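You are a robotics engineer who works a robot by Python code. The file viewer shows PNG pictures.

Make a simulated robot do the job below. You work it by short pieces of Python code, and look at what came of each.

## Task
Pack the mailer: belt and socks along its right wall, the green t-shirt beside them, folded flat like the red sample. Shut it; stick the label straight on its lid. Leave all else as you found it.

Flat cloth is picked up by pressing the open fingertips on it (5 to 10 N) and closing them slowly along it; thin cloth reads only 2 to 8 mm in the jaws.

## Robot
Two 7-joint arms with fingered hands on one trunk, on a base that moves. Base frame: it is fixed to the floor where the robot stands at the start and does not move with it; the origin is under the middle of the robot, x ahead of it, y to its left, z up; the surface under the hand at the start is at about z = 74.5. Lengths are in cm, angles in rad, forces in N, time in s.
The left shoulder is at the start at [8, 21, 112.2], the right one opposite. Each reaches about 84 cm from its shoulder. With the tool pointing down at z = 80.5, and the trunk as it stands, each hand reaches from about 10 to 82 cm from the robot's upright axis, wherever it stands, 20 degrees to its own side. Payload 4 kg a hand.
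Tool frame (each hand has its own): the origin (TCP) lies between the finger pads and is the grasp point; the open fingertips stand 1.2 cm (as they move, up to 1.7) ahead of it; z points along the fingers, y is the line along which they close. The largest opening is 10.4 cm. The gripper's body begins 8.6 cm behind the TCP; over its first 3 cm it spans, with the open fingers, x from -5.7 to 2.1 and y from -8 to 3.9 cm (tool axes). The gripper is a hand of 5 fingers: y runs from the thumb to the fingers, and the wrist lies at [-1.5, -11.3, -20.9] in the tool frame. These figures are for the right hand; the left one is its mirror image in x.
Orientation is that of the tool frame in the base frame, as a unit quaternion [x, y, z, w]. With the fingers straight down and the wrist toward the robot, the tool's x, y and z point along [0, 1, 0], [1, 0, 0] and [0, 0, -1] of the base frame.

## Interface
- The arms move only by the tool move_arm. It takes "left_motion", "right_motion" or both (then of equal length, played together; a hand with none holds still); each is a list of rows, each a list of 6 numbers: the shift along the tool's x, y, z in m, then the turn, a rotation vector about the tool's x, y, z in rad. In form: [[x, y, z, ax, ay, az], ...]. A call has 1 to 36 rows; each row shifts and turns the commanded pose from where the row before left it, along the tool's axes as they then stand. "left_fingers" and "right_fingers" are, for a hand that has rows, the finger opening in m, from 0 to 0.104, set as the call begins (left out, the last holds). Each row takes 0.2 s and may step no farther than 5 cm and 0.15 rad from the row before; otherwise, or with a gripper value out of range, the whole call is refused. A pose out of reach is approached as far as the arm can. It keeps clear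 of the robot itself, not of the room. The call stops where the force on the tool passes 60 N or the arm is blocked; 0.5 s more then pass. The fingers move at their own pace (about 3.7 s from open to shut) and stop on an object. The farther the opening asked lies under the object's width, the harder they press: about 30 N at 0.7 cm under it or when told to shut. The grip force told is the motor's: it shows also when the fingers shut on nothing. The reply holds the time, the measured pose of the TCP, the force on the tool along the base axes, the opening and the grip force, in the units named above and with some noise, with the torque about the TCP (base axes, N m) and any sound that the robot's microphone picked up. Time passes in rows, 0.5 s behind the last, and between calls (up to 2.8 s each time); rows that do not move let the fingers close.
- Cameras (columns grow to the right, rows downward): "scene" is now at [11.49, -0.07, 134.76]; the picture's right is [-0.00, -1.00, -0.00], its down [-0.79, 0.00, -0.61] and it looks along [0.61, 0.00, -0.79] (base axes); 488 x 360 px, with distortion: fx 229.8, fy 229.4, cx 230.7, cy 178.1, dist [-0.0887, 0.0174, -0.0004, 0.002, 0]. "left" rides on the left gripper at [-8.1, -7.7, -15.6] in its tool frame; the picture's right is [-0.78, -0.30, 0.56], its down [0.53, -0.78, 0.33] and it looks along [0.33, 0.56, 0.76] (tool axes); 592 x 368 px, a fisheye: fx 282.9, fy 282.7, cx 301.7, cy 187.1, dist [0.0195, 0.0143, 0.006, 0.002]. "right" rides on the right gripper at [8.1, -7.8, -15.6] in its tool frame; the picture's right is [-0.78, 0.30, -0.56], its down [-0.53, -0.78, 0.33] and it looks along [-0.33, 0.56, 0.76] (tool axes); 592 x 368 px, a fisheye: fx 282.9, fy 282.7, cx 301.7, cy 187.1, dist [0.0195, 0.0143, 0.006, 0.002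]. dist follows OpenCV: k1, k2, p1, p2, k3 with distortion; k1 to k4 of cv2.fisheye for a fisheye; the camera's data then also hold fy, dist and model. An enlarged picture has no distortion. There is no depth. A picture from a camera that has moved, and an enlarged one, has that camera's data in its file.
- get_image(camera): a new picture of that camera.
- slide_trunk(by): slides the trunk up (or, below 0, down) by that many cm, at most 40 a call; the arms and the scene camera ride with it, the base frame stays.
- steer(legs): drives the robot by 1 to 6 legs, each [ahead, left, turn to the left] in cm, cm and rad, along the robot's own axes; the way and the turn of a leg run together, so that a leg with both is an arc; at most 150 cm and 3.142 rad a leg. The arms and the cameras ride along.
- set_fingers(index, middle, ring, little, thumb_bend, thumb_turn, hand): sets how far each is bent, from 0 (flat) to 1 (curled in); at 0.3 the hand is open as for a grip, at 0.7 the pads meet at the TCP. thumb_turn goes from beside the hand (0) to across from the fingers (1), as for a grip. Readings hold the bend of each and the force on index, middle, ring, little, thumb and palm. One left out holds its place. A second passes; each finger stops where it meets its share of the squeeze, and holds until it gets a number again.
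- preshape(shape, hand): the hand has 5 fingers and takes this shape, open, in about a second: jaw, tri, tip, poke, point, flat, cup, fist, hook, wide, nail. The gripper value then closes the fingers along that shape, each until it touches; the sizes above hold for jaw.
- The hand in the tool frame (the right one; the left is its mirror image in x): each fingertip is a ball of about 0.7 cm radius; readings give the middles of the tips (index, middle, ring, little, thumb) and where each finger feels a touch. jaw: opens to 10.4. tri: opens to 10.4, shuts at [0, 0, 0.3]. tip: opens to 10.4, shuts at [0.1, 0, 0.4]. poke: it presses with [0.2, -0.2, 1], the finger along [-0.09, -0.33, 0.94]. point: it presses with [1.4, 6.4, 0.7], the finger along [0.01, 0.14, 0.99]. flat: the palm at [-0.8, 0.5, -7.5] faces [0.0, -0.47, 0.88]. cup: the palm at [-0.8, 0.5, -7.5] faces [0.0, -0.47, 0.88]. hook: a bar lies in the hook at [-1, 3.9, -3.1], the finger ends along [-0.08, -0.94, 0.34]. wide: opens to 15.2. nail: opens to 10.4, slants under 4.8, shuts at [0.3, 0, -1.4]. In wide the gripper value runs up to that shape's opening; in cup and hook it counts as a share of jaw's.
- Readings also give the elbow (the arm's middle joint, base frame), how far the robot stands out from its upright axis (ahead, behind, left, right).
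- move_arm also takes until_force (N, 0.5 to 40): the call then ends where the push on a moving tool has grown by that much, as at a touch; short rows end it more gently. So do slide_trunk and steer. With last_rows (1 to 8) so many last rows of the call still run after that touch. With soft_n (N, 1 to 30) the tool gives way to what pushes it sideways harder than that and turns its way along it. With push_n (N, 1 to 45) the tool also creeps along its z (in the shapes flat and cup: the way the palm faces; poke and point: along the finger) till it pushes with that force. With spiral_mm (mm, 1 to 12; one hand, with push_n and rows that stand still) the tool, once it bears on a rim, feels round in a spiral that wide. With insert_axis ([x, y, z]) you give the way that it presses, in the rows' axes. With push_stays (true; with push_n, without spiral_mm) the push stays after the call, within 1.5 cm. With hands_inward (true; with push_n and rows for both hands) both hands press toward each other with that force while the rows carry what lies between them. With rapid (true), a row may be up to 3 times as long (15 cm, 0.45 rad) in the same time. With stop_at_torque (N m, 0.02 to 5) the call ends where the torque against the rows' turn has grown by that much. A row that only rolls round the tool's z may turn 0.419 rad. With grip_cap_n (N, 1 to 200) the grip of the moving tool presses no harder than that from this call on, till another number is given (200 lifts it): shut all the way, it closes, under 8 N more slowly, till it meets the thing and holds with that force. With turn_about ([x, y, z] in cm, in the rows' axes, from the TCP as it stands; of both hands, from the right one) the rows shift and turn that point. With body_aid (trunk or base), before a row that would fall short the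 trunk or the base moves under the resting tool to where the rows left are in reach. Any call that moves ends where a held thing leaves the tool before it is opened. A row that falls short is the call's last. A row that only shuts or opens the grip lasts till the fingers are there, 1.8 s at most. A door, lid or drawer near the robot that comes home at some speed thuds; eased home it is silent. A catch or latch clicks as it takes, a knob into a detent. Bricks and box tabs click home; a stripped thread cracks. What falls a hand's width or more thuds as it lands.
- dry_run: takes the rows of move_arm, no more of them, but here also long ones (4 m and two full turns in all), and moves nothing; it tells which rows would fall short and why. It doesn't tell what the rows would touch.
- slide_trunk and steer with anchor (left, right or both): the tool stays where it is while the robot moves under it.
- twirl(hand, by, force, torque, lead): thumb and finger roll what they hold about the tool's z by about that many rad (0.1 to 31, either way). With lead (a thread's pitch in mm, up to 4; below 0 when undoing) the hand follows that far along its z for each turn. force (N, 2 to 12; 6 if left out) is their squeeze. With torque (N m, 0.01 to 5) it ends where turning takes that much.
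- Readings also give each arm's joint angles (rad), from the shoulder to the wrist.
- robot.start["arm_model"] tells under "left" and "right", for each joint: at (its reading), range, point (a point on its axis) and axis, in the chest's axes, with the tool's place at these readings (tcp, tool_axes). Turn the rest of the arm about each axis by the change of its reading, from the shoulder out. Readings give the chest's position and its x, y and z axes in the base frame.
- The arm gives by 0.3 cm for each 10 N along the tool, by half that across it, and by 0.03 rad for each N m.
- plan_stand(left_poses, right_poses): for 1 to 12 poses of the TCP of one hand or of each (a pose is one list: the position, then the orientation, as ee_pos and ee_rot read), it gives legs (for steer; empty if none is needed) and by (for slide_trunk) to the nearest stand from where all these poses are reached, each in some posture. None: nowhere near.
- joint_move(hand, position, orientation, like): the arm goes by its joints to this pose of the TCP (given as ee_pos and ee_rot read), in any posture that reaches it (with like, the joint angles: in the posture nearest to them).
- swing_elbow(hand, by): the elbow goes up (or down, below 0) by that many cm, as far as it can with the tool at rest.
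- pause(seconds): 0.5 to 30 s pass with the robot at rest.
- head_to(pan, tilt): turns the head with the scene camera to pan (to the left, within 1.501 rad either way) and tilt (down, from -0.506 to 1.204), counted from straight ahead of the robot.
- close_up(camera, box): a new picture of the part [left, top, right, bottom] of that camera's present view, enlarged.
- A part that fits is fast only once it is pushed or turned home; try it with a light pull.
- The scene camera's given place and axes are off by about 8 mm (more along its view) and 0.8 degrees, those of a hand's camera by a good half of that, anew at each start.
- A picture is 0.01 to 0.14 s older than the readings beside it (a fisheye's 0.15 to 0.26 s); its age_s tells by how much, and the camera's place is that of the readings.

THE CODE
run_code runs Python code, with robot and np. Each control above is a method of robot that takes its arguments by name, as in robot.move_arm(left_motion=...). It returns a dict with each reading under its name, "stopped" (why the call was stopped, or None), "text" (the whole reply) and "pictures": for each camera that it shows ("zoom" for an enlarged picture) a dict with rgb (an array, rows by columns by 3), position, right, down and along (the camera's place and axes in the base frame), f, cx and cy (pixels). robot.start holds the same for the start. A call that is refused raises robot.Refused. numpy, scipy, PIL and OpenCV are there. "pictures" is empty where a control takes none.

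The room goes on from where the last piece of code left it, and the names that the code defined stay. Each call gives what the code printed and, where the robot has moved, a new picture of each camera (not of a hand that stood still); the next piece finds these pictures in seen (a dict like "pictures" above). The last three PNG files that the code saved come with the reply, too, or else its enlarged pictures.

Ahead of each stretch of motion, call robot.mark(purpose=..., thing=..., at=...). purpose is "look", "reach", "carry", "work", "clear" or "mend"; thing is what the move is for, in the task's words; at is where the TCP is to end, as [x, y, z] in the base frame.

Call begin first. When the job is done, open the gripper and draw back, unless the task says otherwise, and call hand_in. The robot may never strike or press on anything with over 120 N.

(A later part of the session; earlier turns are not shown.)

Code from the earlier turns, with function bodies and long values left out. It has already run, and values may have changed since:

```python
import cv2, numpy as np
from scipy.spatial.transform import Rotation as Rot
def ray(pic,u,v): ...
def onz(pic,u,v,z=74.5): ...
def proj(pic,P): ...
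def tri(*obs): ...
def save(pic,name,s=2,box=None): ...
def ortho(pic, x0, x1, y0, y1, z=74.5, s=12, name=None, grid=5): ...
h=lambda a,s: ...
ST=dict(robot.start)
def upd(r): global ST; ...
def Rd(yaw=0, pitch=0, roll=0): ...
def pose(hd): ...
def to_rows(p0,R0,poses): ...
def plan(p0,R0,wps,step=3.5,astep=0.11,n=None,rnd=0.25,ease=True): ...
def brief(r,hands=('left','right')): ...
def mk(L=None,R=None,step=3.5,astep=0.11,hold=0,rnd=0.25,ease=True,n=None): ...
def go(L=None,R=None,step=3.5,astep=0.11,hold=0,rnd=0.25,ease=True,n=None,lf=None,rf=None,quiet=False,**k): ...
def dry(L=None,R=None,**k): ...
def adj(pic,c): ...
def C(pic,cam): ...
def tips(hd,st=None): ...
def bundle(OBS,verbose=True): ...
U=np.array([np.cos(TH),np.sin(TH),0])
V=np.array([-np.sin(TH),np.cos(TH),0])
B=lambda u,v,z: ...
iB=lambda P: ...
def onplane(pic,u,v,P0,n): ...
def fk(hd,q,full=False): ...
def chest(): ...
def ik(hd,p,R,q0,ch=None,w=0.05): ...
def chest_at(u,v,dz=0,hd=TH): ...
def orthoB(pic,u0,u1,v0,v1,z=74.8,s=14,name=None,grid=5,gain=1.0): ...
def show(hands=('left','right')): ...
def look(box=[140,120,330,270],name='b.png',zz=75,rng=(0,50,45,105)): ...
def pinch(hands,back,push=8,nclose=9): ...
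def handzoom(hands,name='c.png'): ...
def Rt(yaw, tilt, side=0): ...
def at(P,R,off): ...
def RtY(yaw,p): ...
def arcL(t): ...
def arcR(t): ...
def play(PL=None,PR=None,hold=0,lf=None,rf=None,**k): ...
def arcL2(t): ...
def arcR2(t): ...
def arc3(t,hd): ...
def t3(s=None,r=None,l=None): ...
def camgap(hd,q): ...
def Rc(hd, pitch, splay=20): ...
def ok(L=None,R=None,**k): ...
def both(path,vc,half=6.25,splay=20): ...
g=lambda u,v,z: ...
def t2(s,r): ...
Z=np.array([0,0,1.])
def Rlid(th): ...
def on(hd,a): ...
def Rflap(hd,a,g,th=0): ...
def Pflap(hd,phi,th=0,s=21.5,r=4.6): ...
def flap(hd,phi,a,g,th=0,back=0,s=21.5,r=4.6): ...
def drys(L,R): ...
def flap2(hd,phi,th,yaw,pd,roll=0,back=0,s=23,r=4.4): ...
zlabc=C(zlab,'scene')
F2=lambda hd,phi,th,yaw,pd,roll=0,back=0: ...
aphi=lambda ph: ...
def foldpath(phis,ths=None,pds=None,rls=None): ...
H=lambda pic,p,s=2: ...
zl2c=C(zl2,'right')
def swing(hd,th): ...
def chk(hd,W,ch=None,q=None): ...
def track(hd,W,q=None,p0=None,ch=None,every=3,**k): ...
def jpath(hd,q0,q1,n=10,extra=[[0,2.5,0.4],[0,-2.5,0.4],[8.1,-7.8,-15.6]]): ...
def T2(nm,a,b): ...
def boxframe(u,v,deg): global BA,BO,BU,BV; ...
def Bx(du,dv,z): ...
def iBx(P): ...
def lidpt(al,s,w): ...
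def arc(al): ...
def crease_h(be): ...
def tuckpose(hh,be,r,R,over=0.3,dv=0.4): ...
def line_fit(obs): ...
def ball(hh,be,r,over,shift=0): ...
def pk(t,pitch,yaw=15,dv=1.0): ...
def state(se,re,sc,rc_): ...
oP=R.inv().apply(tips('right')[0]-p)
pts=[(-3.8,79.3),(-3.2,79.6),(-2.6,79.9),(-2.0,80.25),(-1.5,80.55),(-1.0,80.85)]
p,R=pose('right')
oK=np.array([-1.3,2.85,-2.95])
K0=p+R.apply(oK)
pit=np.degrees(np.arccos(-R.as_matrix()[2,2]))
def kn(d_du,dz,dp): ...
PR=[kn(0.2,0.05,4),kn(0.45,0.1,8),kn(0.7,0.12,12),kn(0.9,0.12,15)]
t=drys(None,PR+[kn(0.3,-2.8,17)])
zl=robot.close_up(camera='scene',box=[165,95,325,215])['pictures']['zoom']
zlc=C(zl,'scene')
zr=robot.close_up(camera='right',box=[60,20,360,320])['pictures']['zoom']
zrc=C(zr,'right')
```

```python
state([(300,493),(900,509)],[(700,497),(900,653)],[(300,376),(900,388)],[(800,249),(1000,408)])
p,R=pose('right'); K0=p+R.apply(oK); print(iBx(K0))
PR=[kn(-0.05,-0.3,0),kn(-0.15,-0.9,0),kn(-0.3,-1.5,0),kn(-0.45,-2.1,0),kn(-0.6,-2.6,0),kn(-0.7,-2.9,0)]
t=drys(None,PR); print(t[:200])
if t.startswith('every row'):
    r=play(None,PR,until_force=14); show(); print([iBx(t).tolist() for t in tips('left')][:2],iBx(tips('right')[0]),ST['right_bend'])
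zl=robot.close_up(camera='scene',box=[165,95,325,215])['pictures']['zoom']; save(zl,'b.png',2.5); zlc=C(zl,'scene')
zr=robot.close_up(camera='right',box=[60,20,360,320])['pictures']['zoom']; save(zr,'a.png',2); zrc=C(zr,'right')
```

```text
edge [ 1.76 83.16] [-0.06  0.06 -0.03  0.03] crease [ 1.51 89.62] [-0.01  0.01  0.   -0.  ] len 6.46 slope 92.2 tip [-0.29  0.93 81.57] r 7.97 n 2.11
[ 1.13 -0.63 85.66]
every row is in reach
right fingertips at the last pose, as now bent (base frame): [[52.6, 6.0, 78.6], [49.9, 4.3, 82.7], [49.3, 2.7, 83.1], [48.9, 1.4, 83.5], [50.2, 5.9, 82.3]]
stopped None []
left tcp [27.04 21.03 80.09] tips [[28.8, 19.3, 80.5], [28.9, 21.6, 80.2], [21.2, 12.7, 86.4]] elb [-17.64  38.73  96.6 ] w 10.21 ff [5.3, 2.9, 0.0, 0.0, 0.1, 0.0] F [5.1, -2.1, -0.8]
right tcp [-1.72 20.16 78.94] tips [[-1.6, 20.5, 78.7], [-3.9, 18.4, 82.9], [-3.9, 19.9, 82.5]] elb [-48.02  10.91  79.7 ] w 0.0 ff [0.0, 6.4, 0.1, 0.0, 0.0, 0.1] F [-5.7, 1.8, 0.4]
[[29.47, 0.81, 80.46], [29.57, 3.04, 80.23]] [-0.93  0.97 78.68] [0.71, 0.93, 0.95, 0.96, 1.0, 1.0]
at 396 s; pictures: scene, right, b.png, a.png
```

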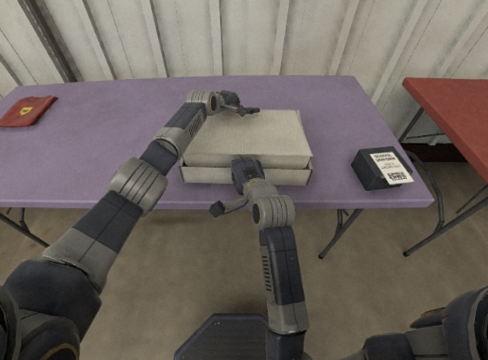

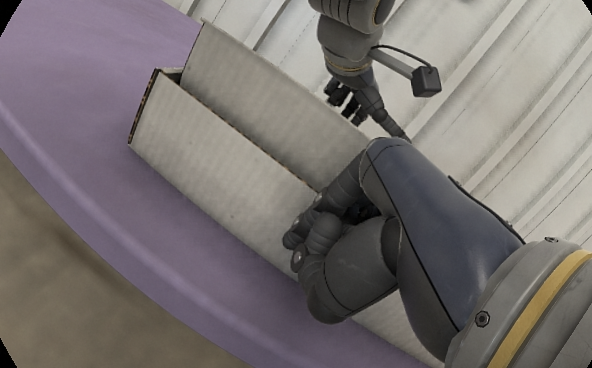

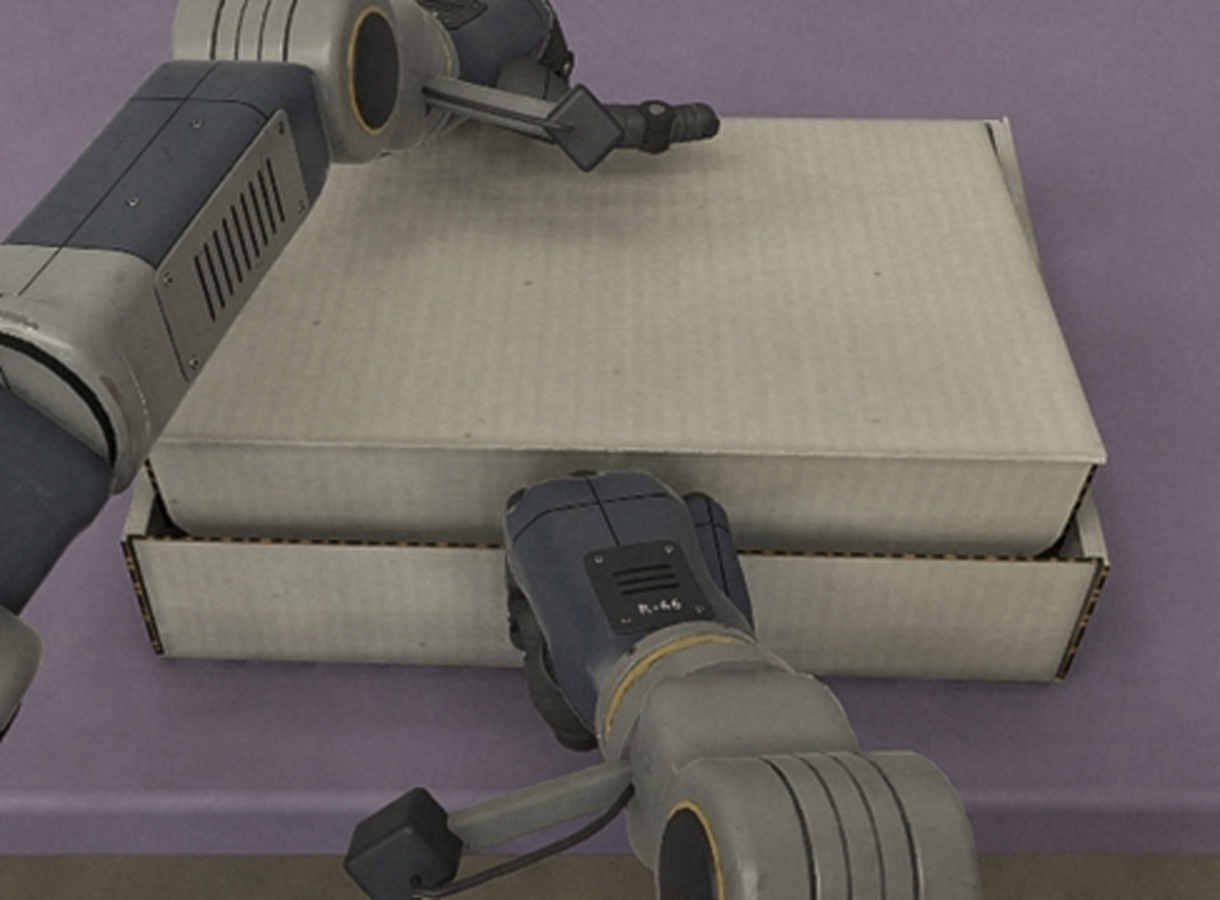

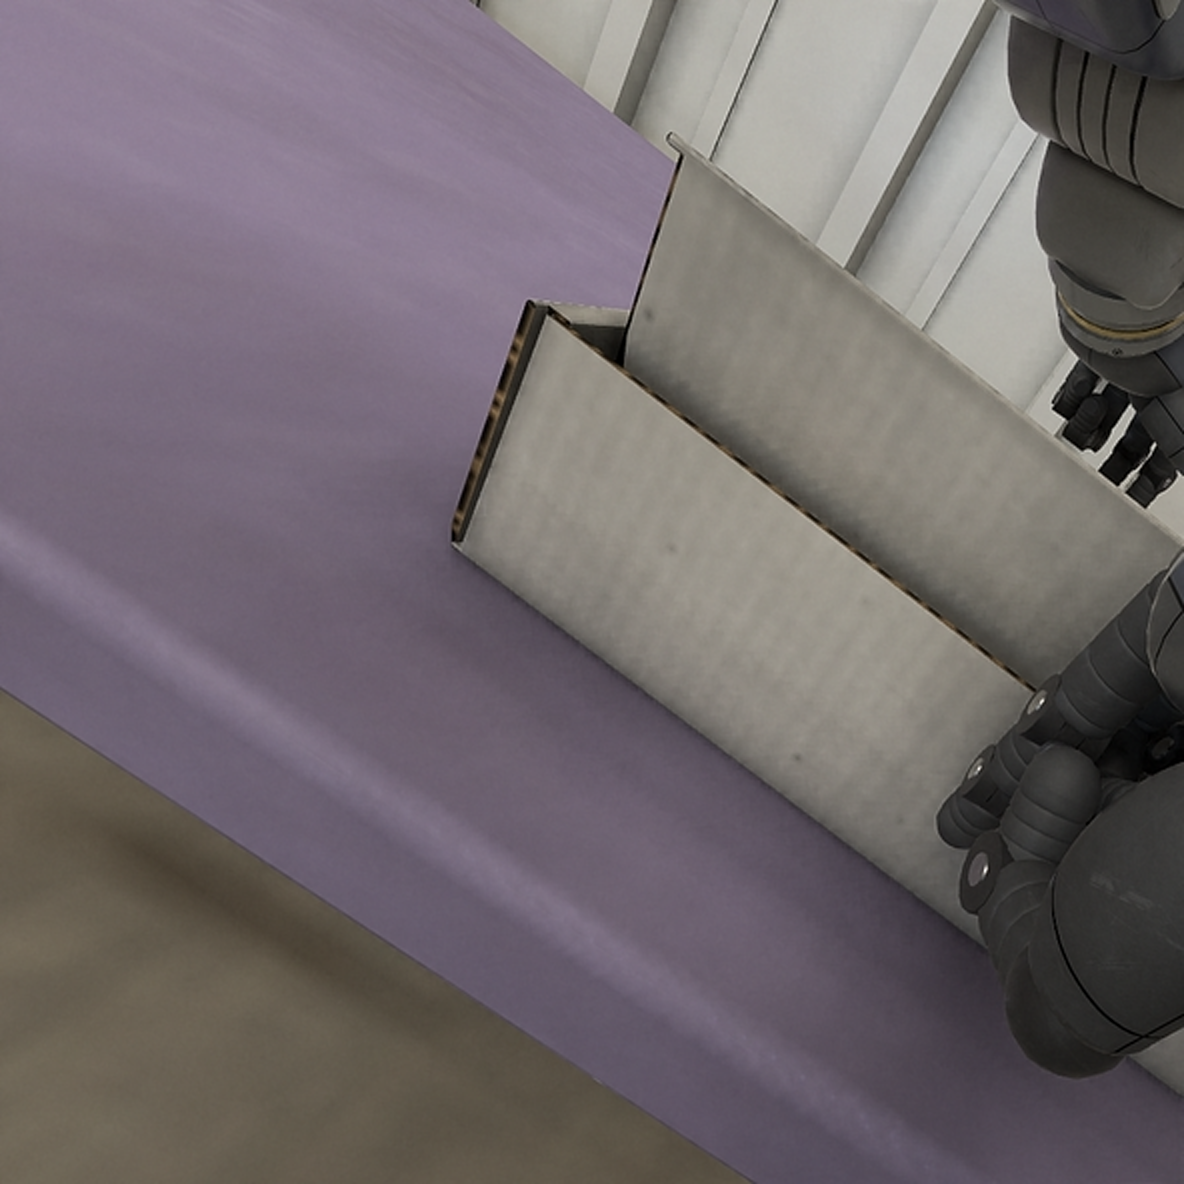

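```python
oP=np.array([0.2,0.1,0.38])
W=[pk((-3.0,79.6),30),pk((-3.0,85.5),34,20),pk((-0.8,89.3),38,25,0),pk((2.8,89.0),38,28,-1),pk((2.8,87.6),38,28,-1)]
robot.mark(purpose='work',thing="the mailer's lid",at=pk((2.4,82.5),38,28,-1)[0].tolist())
W2=[pk((2.5,84.5),38,28,-1),pk((2.4,82.1),38,28,-1)]
print(drys(None,W+W2)[:30])
if ok(R=W,step=2):
    r=go(R=W,step=2,rnd=0.15,quiet=True); print(r['stopped']); show(['right'])
    r=go(R=W2,step=0.6,quiet=True,until_force=16); print(r['stopped'],[l for l in r['text'].split('\n') if 'sound' in l.lower() or 'click' in l.lower()]); show(); print(iBx(tips('right')[0]))
zl=robot.close_up(camera='scene',box=[165,95,325,215])['pictures']['zoom']; save(zl,'b.png',2.5); zlc=C(zl,'scene')
zr=robot.close_up(camera='right',box=[60,20,360,320])['pictures']['zoom']; save(zr,'a.png',2); zrc=C(zr,'right')
```

```text
every row is in reach
right fi
None
right tcp [ 2.05 18.02 87.63] tips [[2.1, 18.2, 87.4], [-0.3, 15.8, 91.2], [-0.6, 17.3, 90.7]] elb [-40.58  23.53  90.9 ] w 0.0 ff [1.1, 0.2, 0.0, 0.0, 0.0, 0.1] F [3.1, 2.3, -1.0]
None []
left tcp [26.86 20.93 80.01] tips [[28.1, 19.5, 80.2], [28.2, 21.6, 80.3], [21.0, 12.7, 86.3]] elb [-17.74  38.71  96.4 ] w 10.0 ff [0.3, 0.1, 0.1, 0.0, 0.0, 0.0] F [-3.6, -1.7, 1.3]
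right tcp [ 1.39 18.04 82.39] tips [[1.5, 18.3, 82.2], [-1.0, 15.8, 86.0], [-1.3, 17.3, 85.5]] elb [-43.54  20.65  86.6 ] w 0.0 ff [3.0, 0.0, 0.0, 0.0, 0.0, 0.0] F [2.9, 1.2, 0.5]
[ 2.23 -1.16 82.17]
at 403 s; pictures: scene, right, b.png, a.png
```

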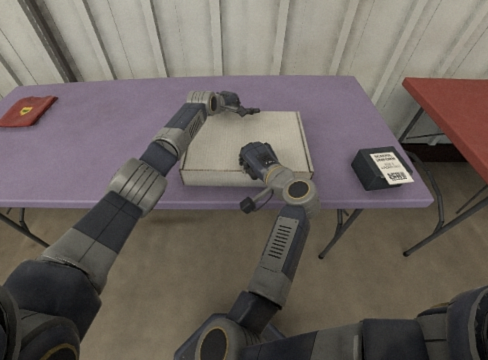

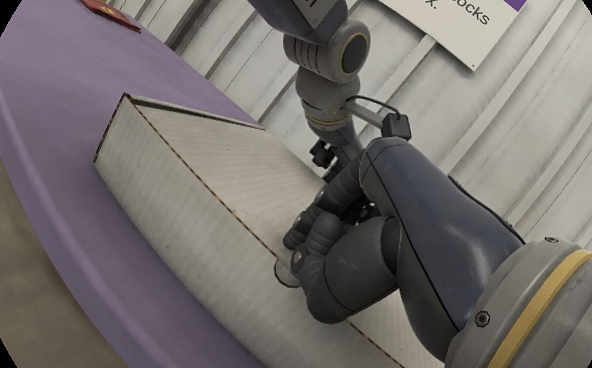

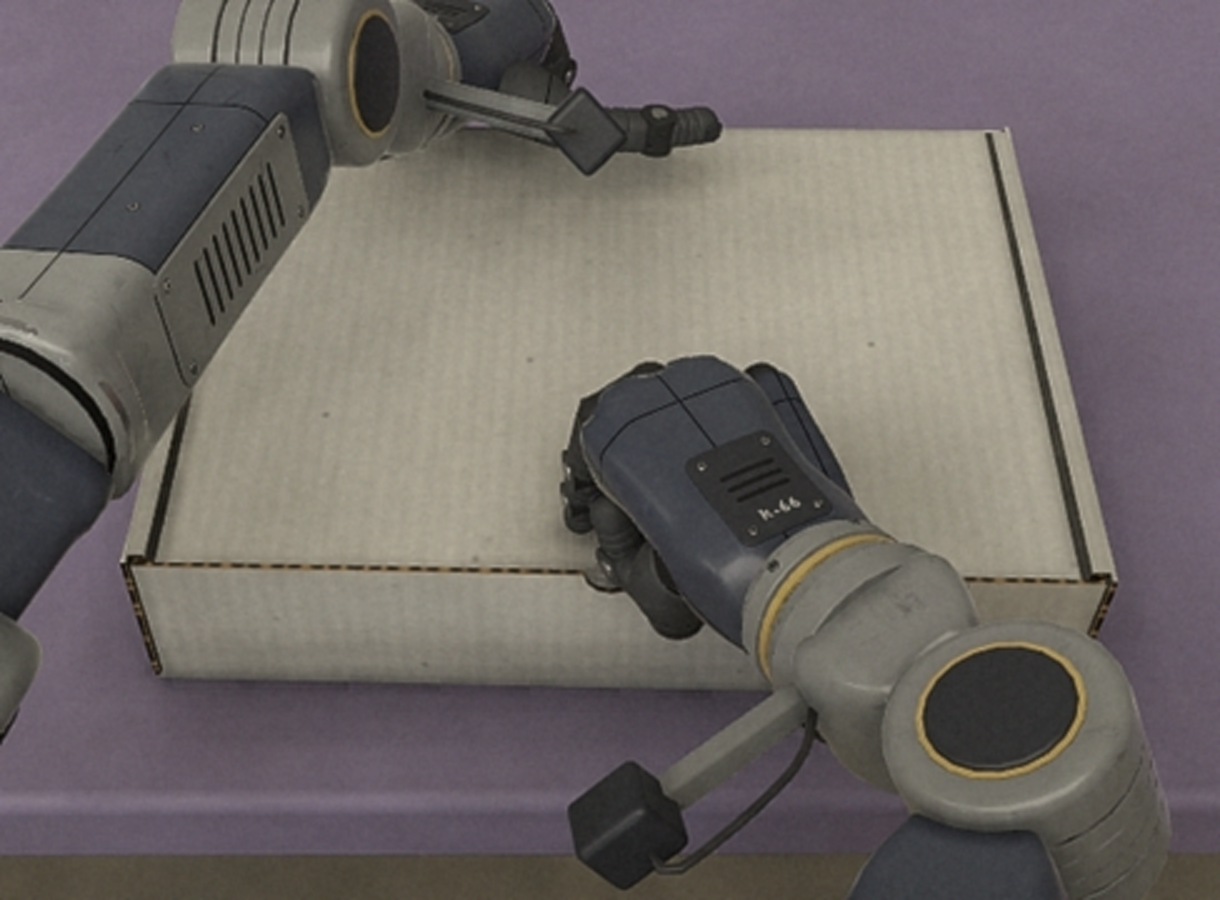

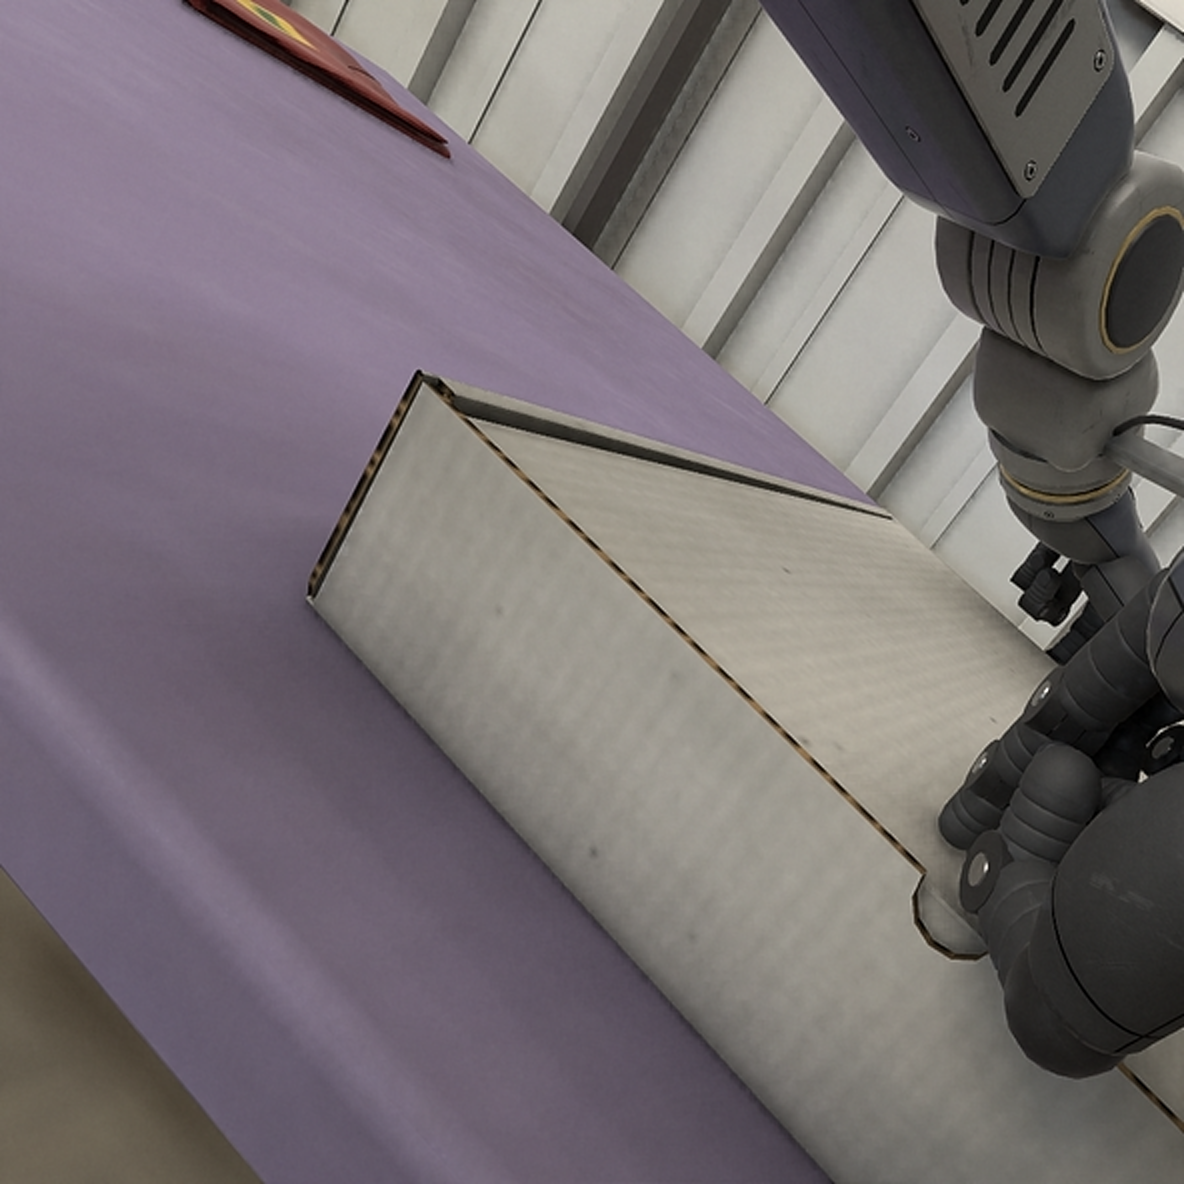

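```python
obs=dict(TL=((318,248),(285,690)),TR=((550,221),(229,453)),BR=((768,564),(888,446)),BL=((513,597),(1047,725)),
         stripL_out=((428,521),(884,763)),stripR_out=((753,480),(711,412)),stripL_in=((418,497),(826,762)))
LB={}
for k,(a,b) in obs.items():
    P,e=tri(H(zlabc,a),H(zl2c,b)); LB[k]=iB(P); print(k,iB(P),e)
d1=LB['TL']-LB['BL']; d2=LB['TR']-LB['BR']; d3=LB['TL']-LB['TR']; d4=LB['BL']-LB['BR']
print([np.linalg.norm(d).round(2) for d in(d1,d2,d3,d4)],[np.degrees(np.arctan2(d[1],d[0])).round(1) for d in(d1,d2,d3,d4)])
z3=robot.close_up(camera='scene',box=[340,135,425,200])['pictures']['zoom']; save(z3,'c.png',2); z3c=C(z3,'scene')
print(ST['right_joint angles'],iB(ST['chest position']))
```

```text
TL [  4.4  -19.78  82.67] [0.34, 0.34]
TR [  5.2  -27.16  82.84] [0.4, 0.4]
BR [ -5.99 -28.41  82.83] [0.47, 0.47]
BL [ -6.85 -21.06  82.65] [0.43, 0.43]
stripL_out [ -4.57 -19.67  82.61] [0.38, 0.38]
stripR_out [ -3.46 -29.26  82.82] [0.43, 0.43]
stripL_in [ -3.83 -19.64  82.55] [0.43, 0.43]
[np.float64(11.32), np.float64(11.26), np.float64(7.42), np.float64(7.4)] [np.float64(6.5), np.float64(6.4), np.float64(96.2), np.float64(96.7)]
[1.761, -0.815, -1.492, 1.85, 0.344, -1.0, -1.234] [-53.44  19.76 107.1 ]
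at 403 s; pictures: c.png
```

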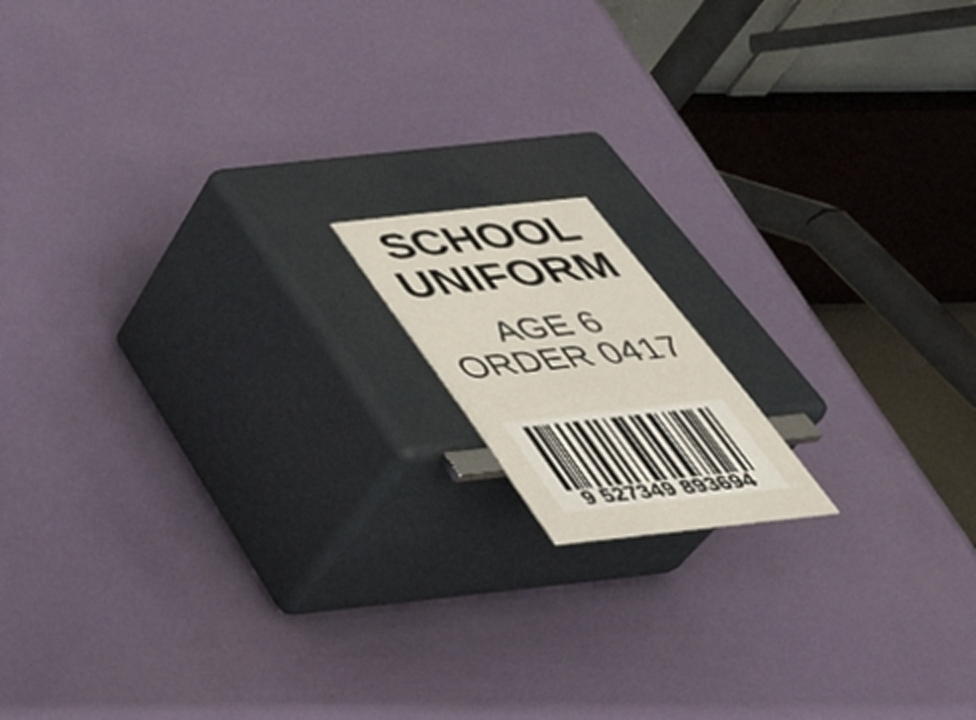

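```python
LA=6.5; Lu=Rot.from_euler('z',LA,degrees=True).apply(U); Lv=Rot.from_euler('z',LA,degrees=True).apply(V)
Lend=B(-6.3,-25.1,82.45)
Rg=RtY(LA,76)
Pg=Lend+1.3*Lu
pre=(Pg-7*Lu+[0,0,1.0],Rg)
p,R=pose('right')
WR=[(p+[0,0,4],R),(B(-6,2,89),RtY(20,50)),(B(-13,-17,86),RtY(10,68)),pre]
track('right',WR,every=3)
print(drys(None,WR+[(Pg,Rg)])[:250])
for seed in ([0.9,0.3,-0.6,1.6,0.5,0.6,0.5],[0.9,0.3,-0.6,1.6,2.0,-0.6,-2.3],[1.2,0.5,-1.5,1.6,-1,0.6,1.5]):
    chk('right',[pre,(Pg,Rg),(B(8,17.5,88),RtY(-2,58)),(B(8,17.5,83.7),RtY(-2,55))],q=np.array(seed)); print()
```

```text
r 0 [ 1.4 18.  84.1] [ 1.79 -0.85 -1.53  1.87  0.29 -1.04 -1.21] 0.0 elb [-43.  21.  87.] wr [-17.   7.  94.] gap 10.6
   r 3 [-1.9 10.8 87.6] [ 1.8  -0.77 -1.41  2.09  0.48 -1.2  -1.22] 0.0 elb [-43.  20.  86.] wr [-22.   0.  95.] gap 9.7
   r 6 [-6.1  1.6 88.7] [ 1.87 -0.61 -1.15  2.2   0.88 -1.35 -1.26] 0.0 elb [-42.  16.  83.] wr [-28.  -8.  93.] gap 8.6
   r 9 [-9.7 -8.  87.4] [ 1.87 -0.38 -0.81  2.07  1.37 -1.39 -1.37] 0.0 elb [-43.  11.  80.] wr [-32. -15.  88.] gap 8.1
   r 12 [-12.6 -17.6  85.7] [ 1.87 -0.15 -0.64  1.8   1.74 -1.39 -1.51] 0.0 elb [-45.   5.  78.] wr [-36. -23.  83.] gap 8.0
   r 15 [-12.  -25.7  83.4] [ 1.81  0.11 -0.67  1.43  2.07 -1.3  -1.75] 0.0 elb [-47.  -3.  77.] wr [-35. -30.  78.] gap 8.9
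every row is in reach
right fingertips at the last pose, as now bent (base frame): [[40.2, -37.5, 82.1], [35.2, -38.2, 83.0], [34.1, -39.7, 82.8], [33.4, -40.8, 82.8], [35.9, -36.7, 82.9]]
   r [-12.  -25.7  83.4] [ 1.5   0.09 -0.33  1.43 -1.11  1.33  1.41] 0.0 elb [-46.  -2.  77.] wr [-35. -30.  78.] gap 8.6
   r [ -5.  -25.   82.4] [ 1.33  0.18 -0.4   1.31 -1.    1.14  1.26] 0.0 elb [-46.  -5.  77.] wr [-28. -29.  77.] gap 10.1
   r [ 8.  17.5 88. ] [ 0.01  0.38 -0.71  1.59 -1.13 -0.79  1.23] 0.0 elb [-36.  -3.  79.] wr [-16.  17.  89.] gap 11.5
   r [ 8.  17.5 83.7] [ 0.02  0.34 -0.72  1.52 -1.18 -0.77  1.31] 0.0 elb [-37.  -3.  78.] wr [-16.  17.  86.] gap 11.5

   r [-12.  -25.7  83.4] [ 1.4   0.09 -0.22  1.43  2.02 -1.34 -1.73] 0.0 elb [-46.  -2.  77.] wr [-35. -30.  78.] gap 8.6
   r [ -5.  -25.   82.4] [ 1.24  0.18 -0.29  1.31  2.11 -1.15 -1.87] 0.0 elb [-45.  -5.  77.] wr [-28. -29.  77.] gap 10.0
   r [ 8.  17.5 88. ] [-0.04  0.36 -0.65  1.59  1.99  0.77 -1.92] 0.0 elb [-36.  -2.  79.] wr [-16.  17.  89.] gap 11.5
   r [ 8.  17.5 83.7] [-0.03  0.33 -0.65  1.52  1.95  0.75 -1.84] 0.0 elb [-38.  -2.  78.] wr [-16.  17.  86.] gap 11.5

   r [-12.  -25.7  83.4] [ 1.87  0.11 -0.74  1.43 -1.06  1.3   1.39] 0.0 elb [-48.  -3.  77.] wr [-35. -30.  78.] gap 8.9
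   r [ -5.  -25.   82.4] [ 1.62  0.22 -0.78  1.31 -0.89  1.08  1.21] 0.0 elb [-47.  -6.  78.] wr [-28. -29.  77.] gap 10.5
   r [ 8.  17.5 88. ] [ 1.69 -0.72 -1.73  1.59 -1.34 -0.04  0.62] 0.0 elb [-45.  19.  84.] wr [-16.  17.  89.] gap 11.5
   r [ 8.  17.5 83.7] [ 1.73 -0.55 -1.88  1.52 -1.64 -0.18  1.1 ] 0.0 elb [-45.  14.  81.] wr [-16.  17.  86.] gap 11.5
at 403 s; pictures: scene
```

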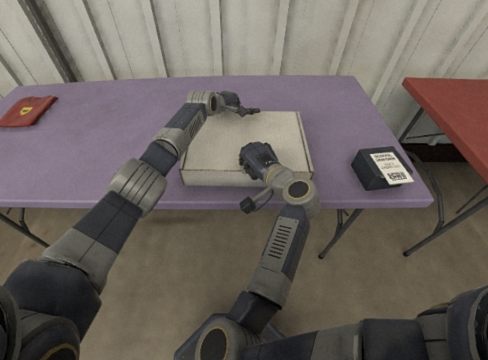

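```python
pl,Rl0=pose('left')
Rw=RtY(-50,35)
WL=[(pl+0.4*BU+[0,0,1.5],Rl0),(pl+0.3*BU+[0,0,6],Rl0),(B(19,29,91),Rw)]
robot.mark(purpose='reach',thing='the label',at=Pg.tolist())
if ok(L=WL,R=WR):
    r=go(L=WL,R=WR,quiet=True); print(r['stopped']); 
    r=upd(robot.preshape(shape='tri',hand='right')); show(); print(ST['right_joint angles'],camgap('right',np.array(ST['right_joint angles'])))
zl=robot.close_up(camera='scene',box=[165,95,325,215])['pictures']['zoom']; save(zl,'b.png',2.5); zlc=C(zl,'scene')
```

```text
None
left tcp [18.98 28.95 90.98] tips [[19.3, 27.2, 91.6], [20.4, 28.9, 91.5], [8.9, 25.7, 96.5]] elb [-21.72  48.8   90.9 ] w 10.0 ff [0.1, 0.1, 0.0, 0.1, 0.1, 0.0] F [-2.3, -1.9, 1.2]
right tcp [-11.83 -25.68  83.19] tips [[-10.2, -24.9, 88.3], [-10.0, -26.4, 88.2], [-12.9, -25.7, 77.8]] elb [-46.47  -2.16  77.  ] w 9.51 ff [0.0, 0.0, 0.1, 0.0, 0.0, 0.0] F [1.0, 2.0, -2.8]
[1.555, 0.089, -0.386, 1.433, 2.035, -1.333, -1.733] 8.64337781461842
at 408 s; pictures: scene, right, left, b.png
```

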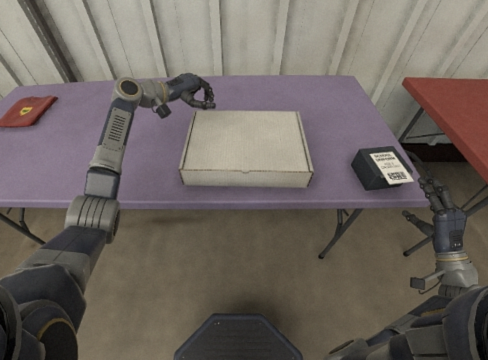

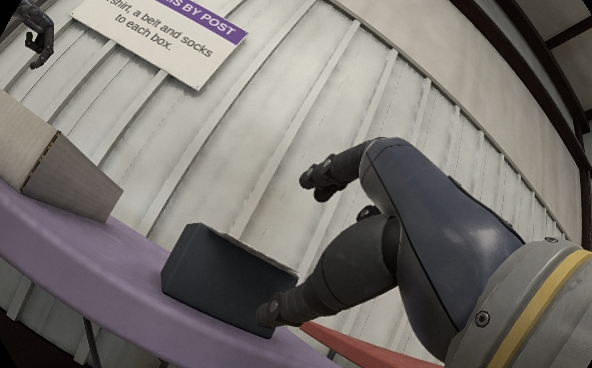

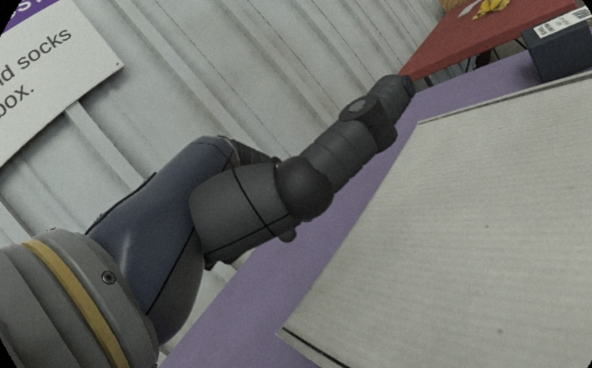

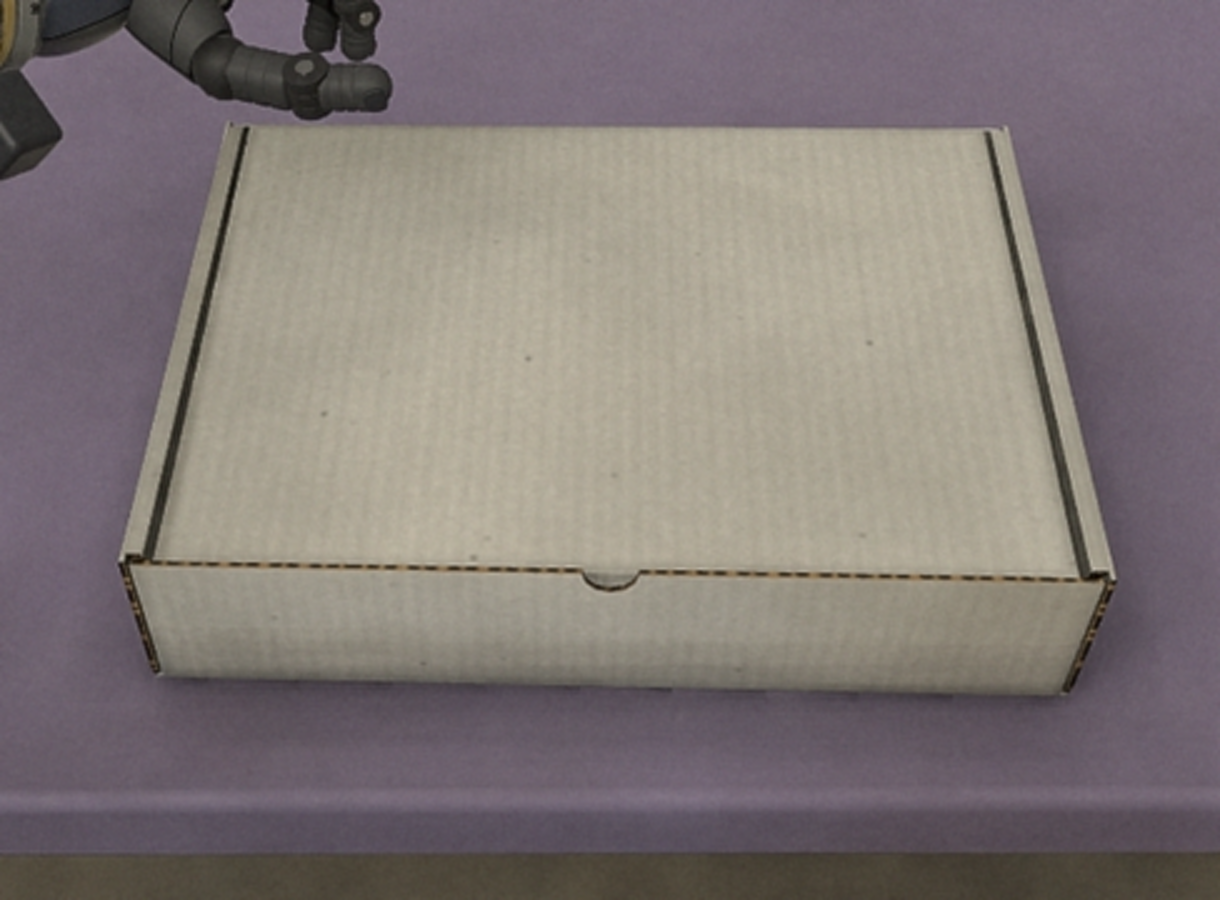

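```python
zr=robot.close_up(camera='right',box=[170,195,320,315])['pictures']['zoom']; save(np.clip(zr['rgb']*1.4,0,255),'a.png',2); zrc=C(zr,'right')
z3=robot.close_up(camera='scene',box=[345,135,450,215])['pictures']['zoom']; save(z3,'c.png',2.5); z3c=C(z3,'scene')
print(iB(zrc['position']))
for nm,px in(('FL',(121,557)),('FR',(1116,578)),('BR',(1007,127)),('BL',(228,123))): print(nm,iB(onz(*H(zlc,px,2.5),81.8)))
```

```text
[-29.69 -19.58  79.65]
FL [-0.6  36.03 81.8 ]
FR [-1.78 -1.86 81.8 ]
BR [26.51 -2.72 81.8 ]
BL [27.31 35.   81.8 ]
at 408 s; pictures: a.png, c.png
```

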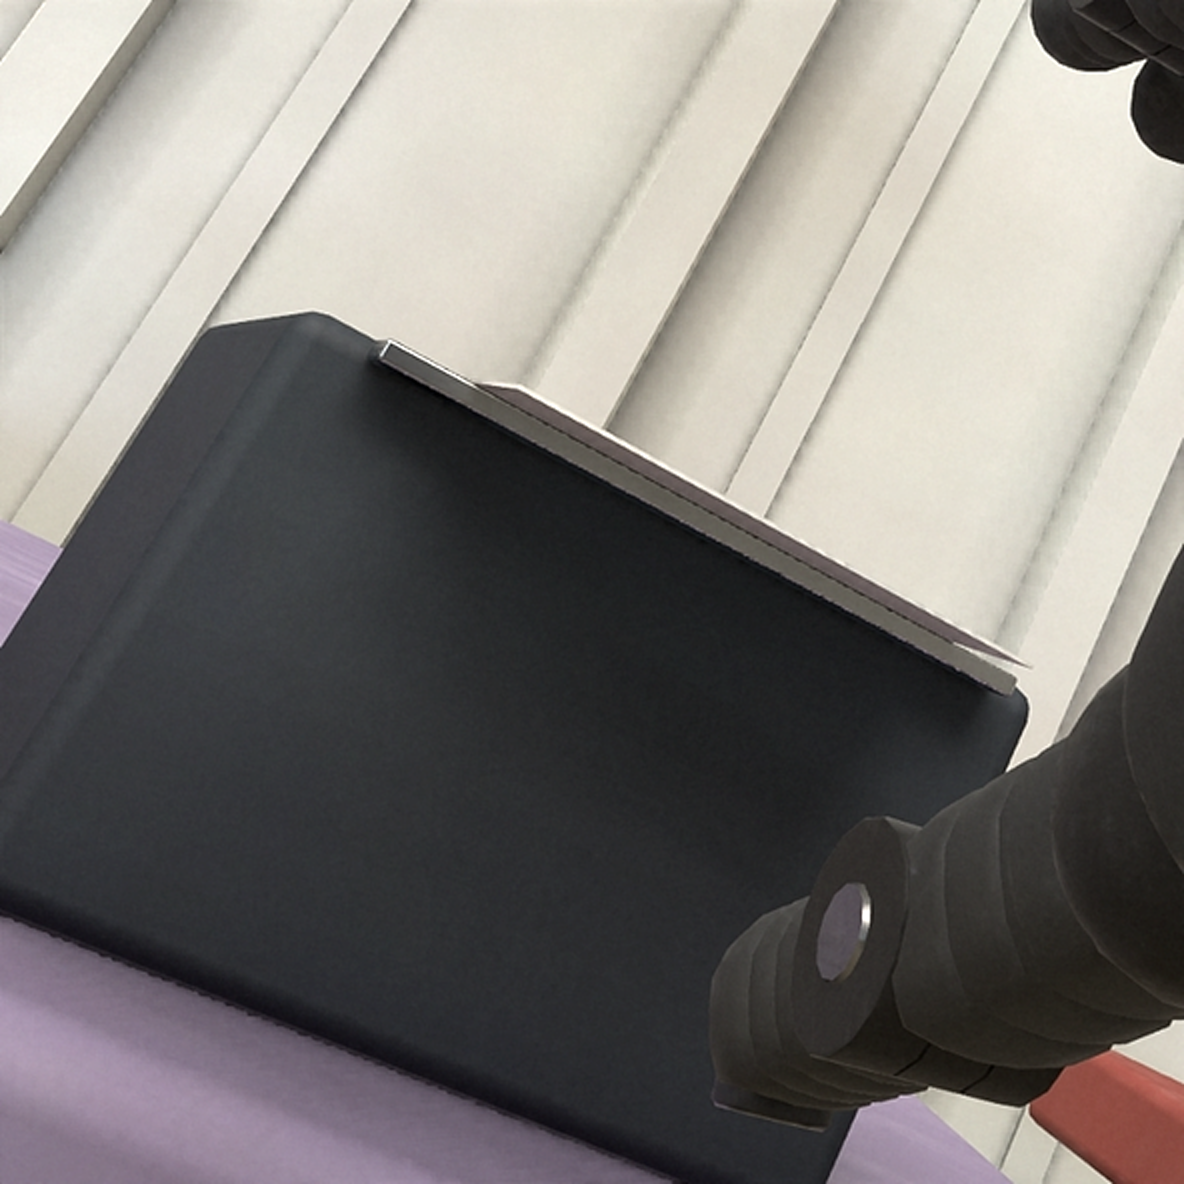

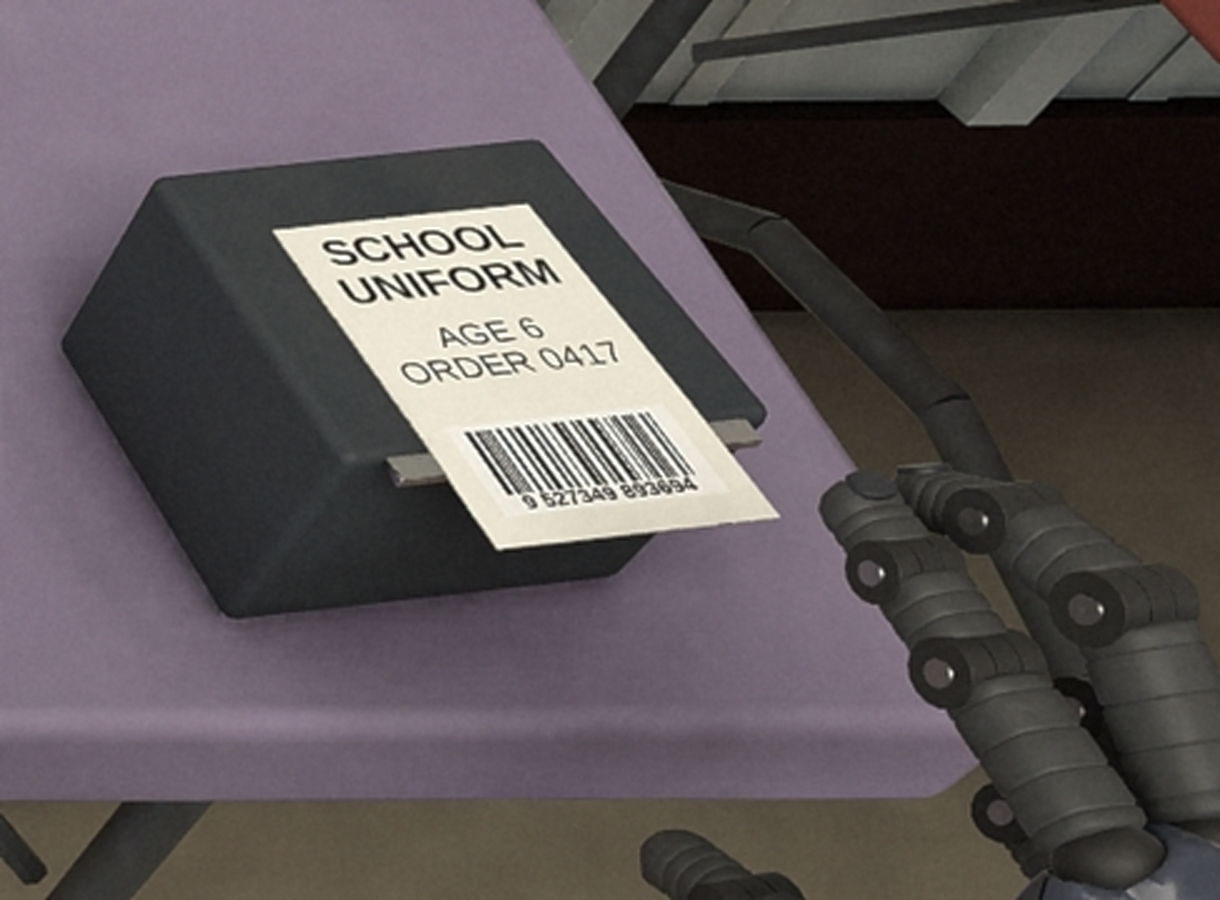

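```python
for k,(a,b) in dict(BL=((499,550),(522,385)),BR=((780,518),(1032,666)),stL=((398,479),(388,341)),stR=((761,437),(1016,677))).items():
    P,e=tri(H(z3c,a,2.5),H(zrc,b)); LB[k]=iB(P); print(k,iB(P),e)
P,e=tri(H(z3c,(499,550),2.5),H(zrc,(522,385)),H(zl2c,(1047,725)),H(zlabc,(513,597))); print(iB(P),e)
P,e=tri(H(z3c,(780,518),2.5),H(zrc,(1032,666)),H(zl2c,(888,446)),H(zlabc,(768,564))); print(iB(P),e)
print('table edge check',iB(onz(*H(zrc,(300,1012)),74.5)),iB(onz(*H(zrc,(0,912)),74.5)))
```

```text
BL [ -6.41 -21.87  82.01] [0.05, 0.05]
BR [ -5.37 -29.43  82.  ] [0.08, 0.08]
stL [ -4.03 -20.37  81.95] [0.01, 0.01]
stR [ -2.68 -30.33  82.  ] [0.05, 0.05]
[ -6.79 -21.58  82.15] [0.26, 0.29, 0.64, 0.35]
[ -5.91 -29.01  82.22] [0.31, 0.34, 0.64, 0.46]
table edge check [ -1.76 -23.72  74.5 ] [ -3.18 -19.96  74.5 ]
at 408 s; pictures: none, as the robot has not moved
```

```python
LA=7.2; Lu=Rot.from_euler('z',LA,degrees=True).apply(U); Lv=Rot.from_euler('z',LA,degrees=True).apply(V)
Lend=B(-5.9,-25.65,82.0); Rg=RtY(LA,80); oG=np.array([-0.1,0,0.35])
Pg=at(Lend+1.35*Lu,Rg,oG)
W=[(Pg-3.5*Lu+[0,0,0.3],Rg),(Pg,Rg)]
robot.mark(purpose='reach',thing='the label',at=Pg.tolist())
if ok(R=W,step=0.7):
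    r=go(R=W,step=0.7,rf=2.2,quiet=True); print(r['stopped']); show(['right']); print(camgap('right',np.array(ST['right_joint angles'])))
zr=robot.close_up(camera='right',box=[200,160,380,320])['pictures']['zoom']; save(np.clip(zr['rgb']*1.4,0,255),'a.png',1.6); zrc=C(zr,'right')
z3=robot.close_up(camera='scene',box=[345,135,450,215])['pictures']['zoom']; save(z3,'c.png',2); z3c=C(z3,'scene')
```

```text
None
right tcp [ -4.9  -25.4   82.08] tips [[-4.3, -24.5, 83.7], [-4.1, -26.2, 83.8], [-4.9, -25.4, 80.1]] elb [-45.46  -5.93  77.3 ] w 2.17 ff [0.1, 0.1, 0.0, 0.1, 0.0, 0.0] F [1.0, 1.8, -2.6]
9.994385934242208
at 411 s; pictures: scene, right, a.png, c.png
```

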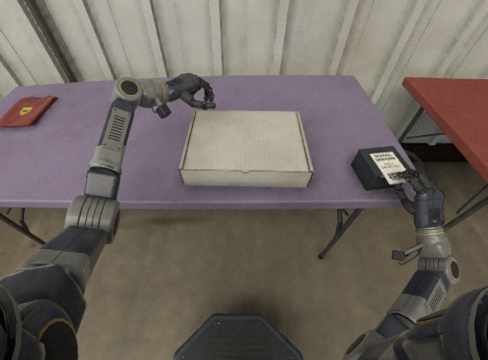

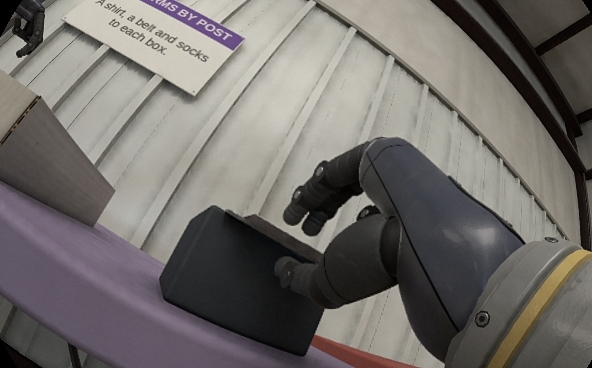

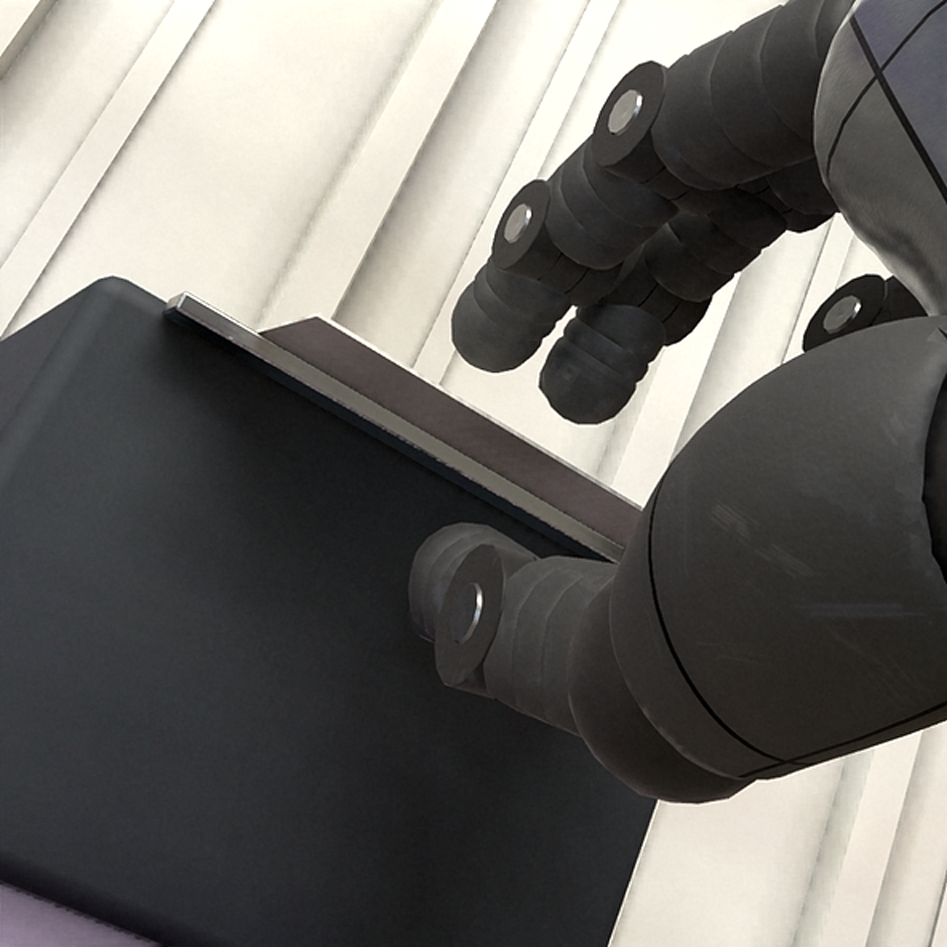

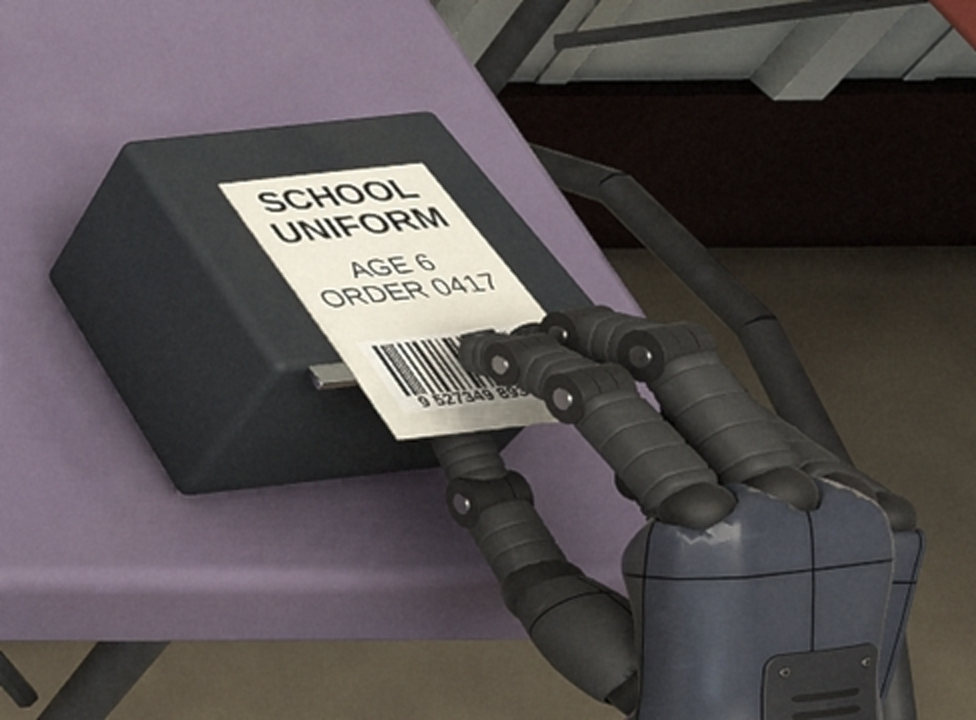

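```python
r=upd(robot.move_arm(right_motion=[[0]*6]*2,right_fingers=0,grip_cap_n=8)); brief(r,['right']); show(['right'])
p,R=pose('right'); print([R.inv().apply(t-p).round(2).tolist() for t in tips('right')])
zr=robot.close_up(camera='right',box=[200,160,380,320])['pictures']['zoom']; save(np.clip(zr['rgb']*1.4,0,255),'a.png',1.6); zrc=C(zr,'right')
z3=robot.close_up(camera='scene',box=[345,135,450,215])['pictures']['zoom']; save(z3,'c.png',2); z3c=C(z3,'scene')
```

```text
t 413.1 stopped: None
  right p [ 39.71 -38.23  82.05] y [ 0.18 -0.02  0.98] z [ 0.98 -0.08 -0.18] F [1.8, 1.2, 1.1] w 0.0 g 8.1 ff [6.5, 2.4, 0.0, 0.0, 6.1, 0.1] elb [4.1, -10.8, 77.4]
  >> left_mean force: [-2.14, -1.75, 1.21]
  >> right_mean force: [1.31, 1.83, -0.8]
right tcp [ -4.9  -25.46  82.05] tips [[-4.5, -24.5, 82.5], [-4.4, -26.2, 82.6], [-4.7, -25.4, 81.4]] elb [-45.44  -6.03  77.4 ] w 0.0 ff [6.5, 2.4, 0.0, 0.0, 6.1, 0.1] F [1.8, 1.2, 1.1]
[[0.89, 0.52, 0.41], [-0.81, 0.57, 0.29], [-2.42, -0.64, -6.17], [-3.54, -0.75, -6.86], [-0.01, -0.59, 0.3]]
at 413 s; pictures: scene, right, a.png, c.png
```

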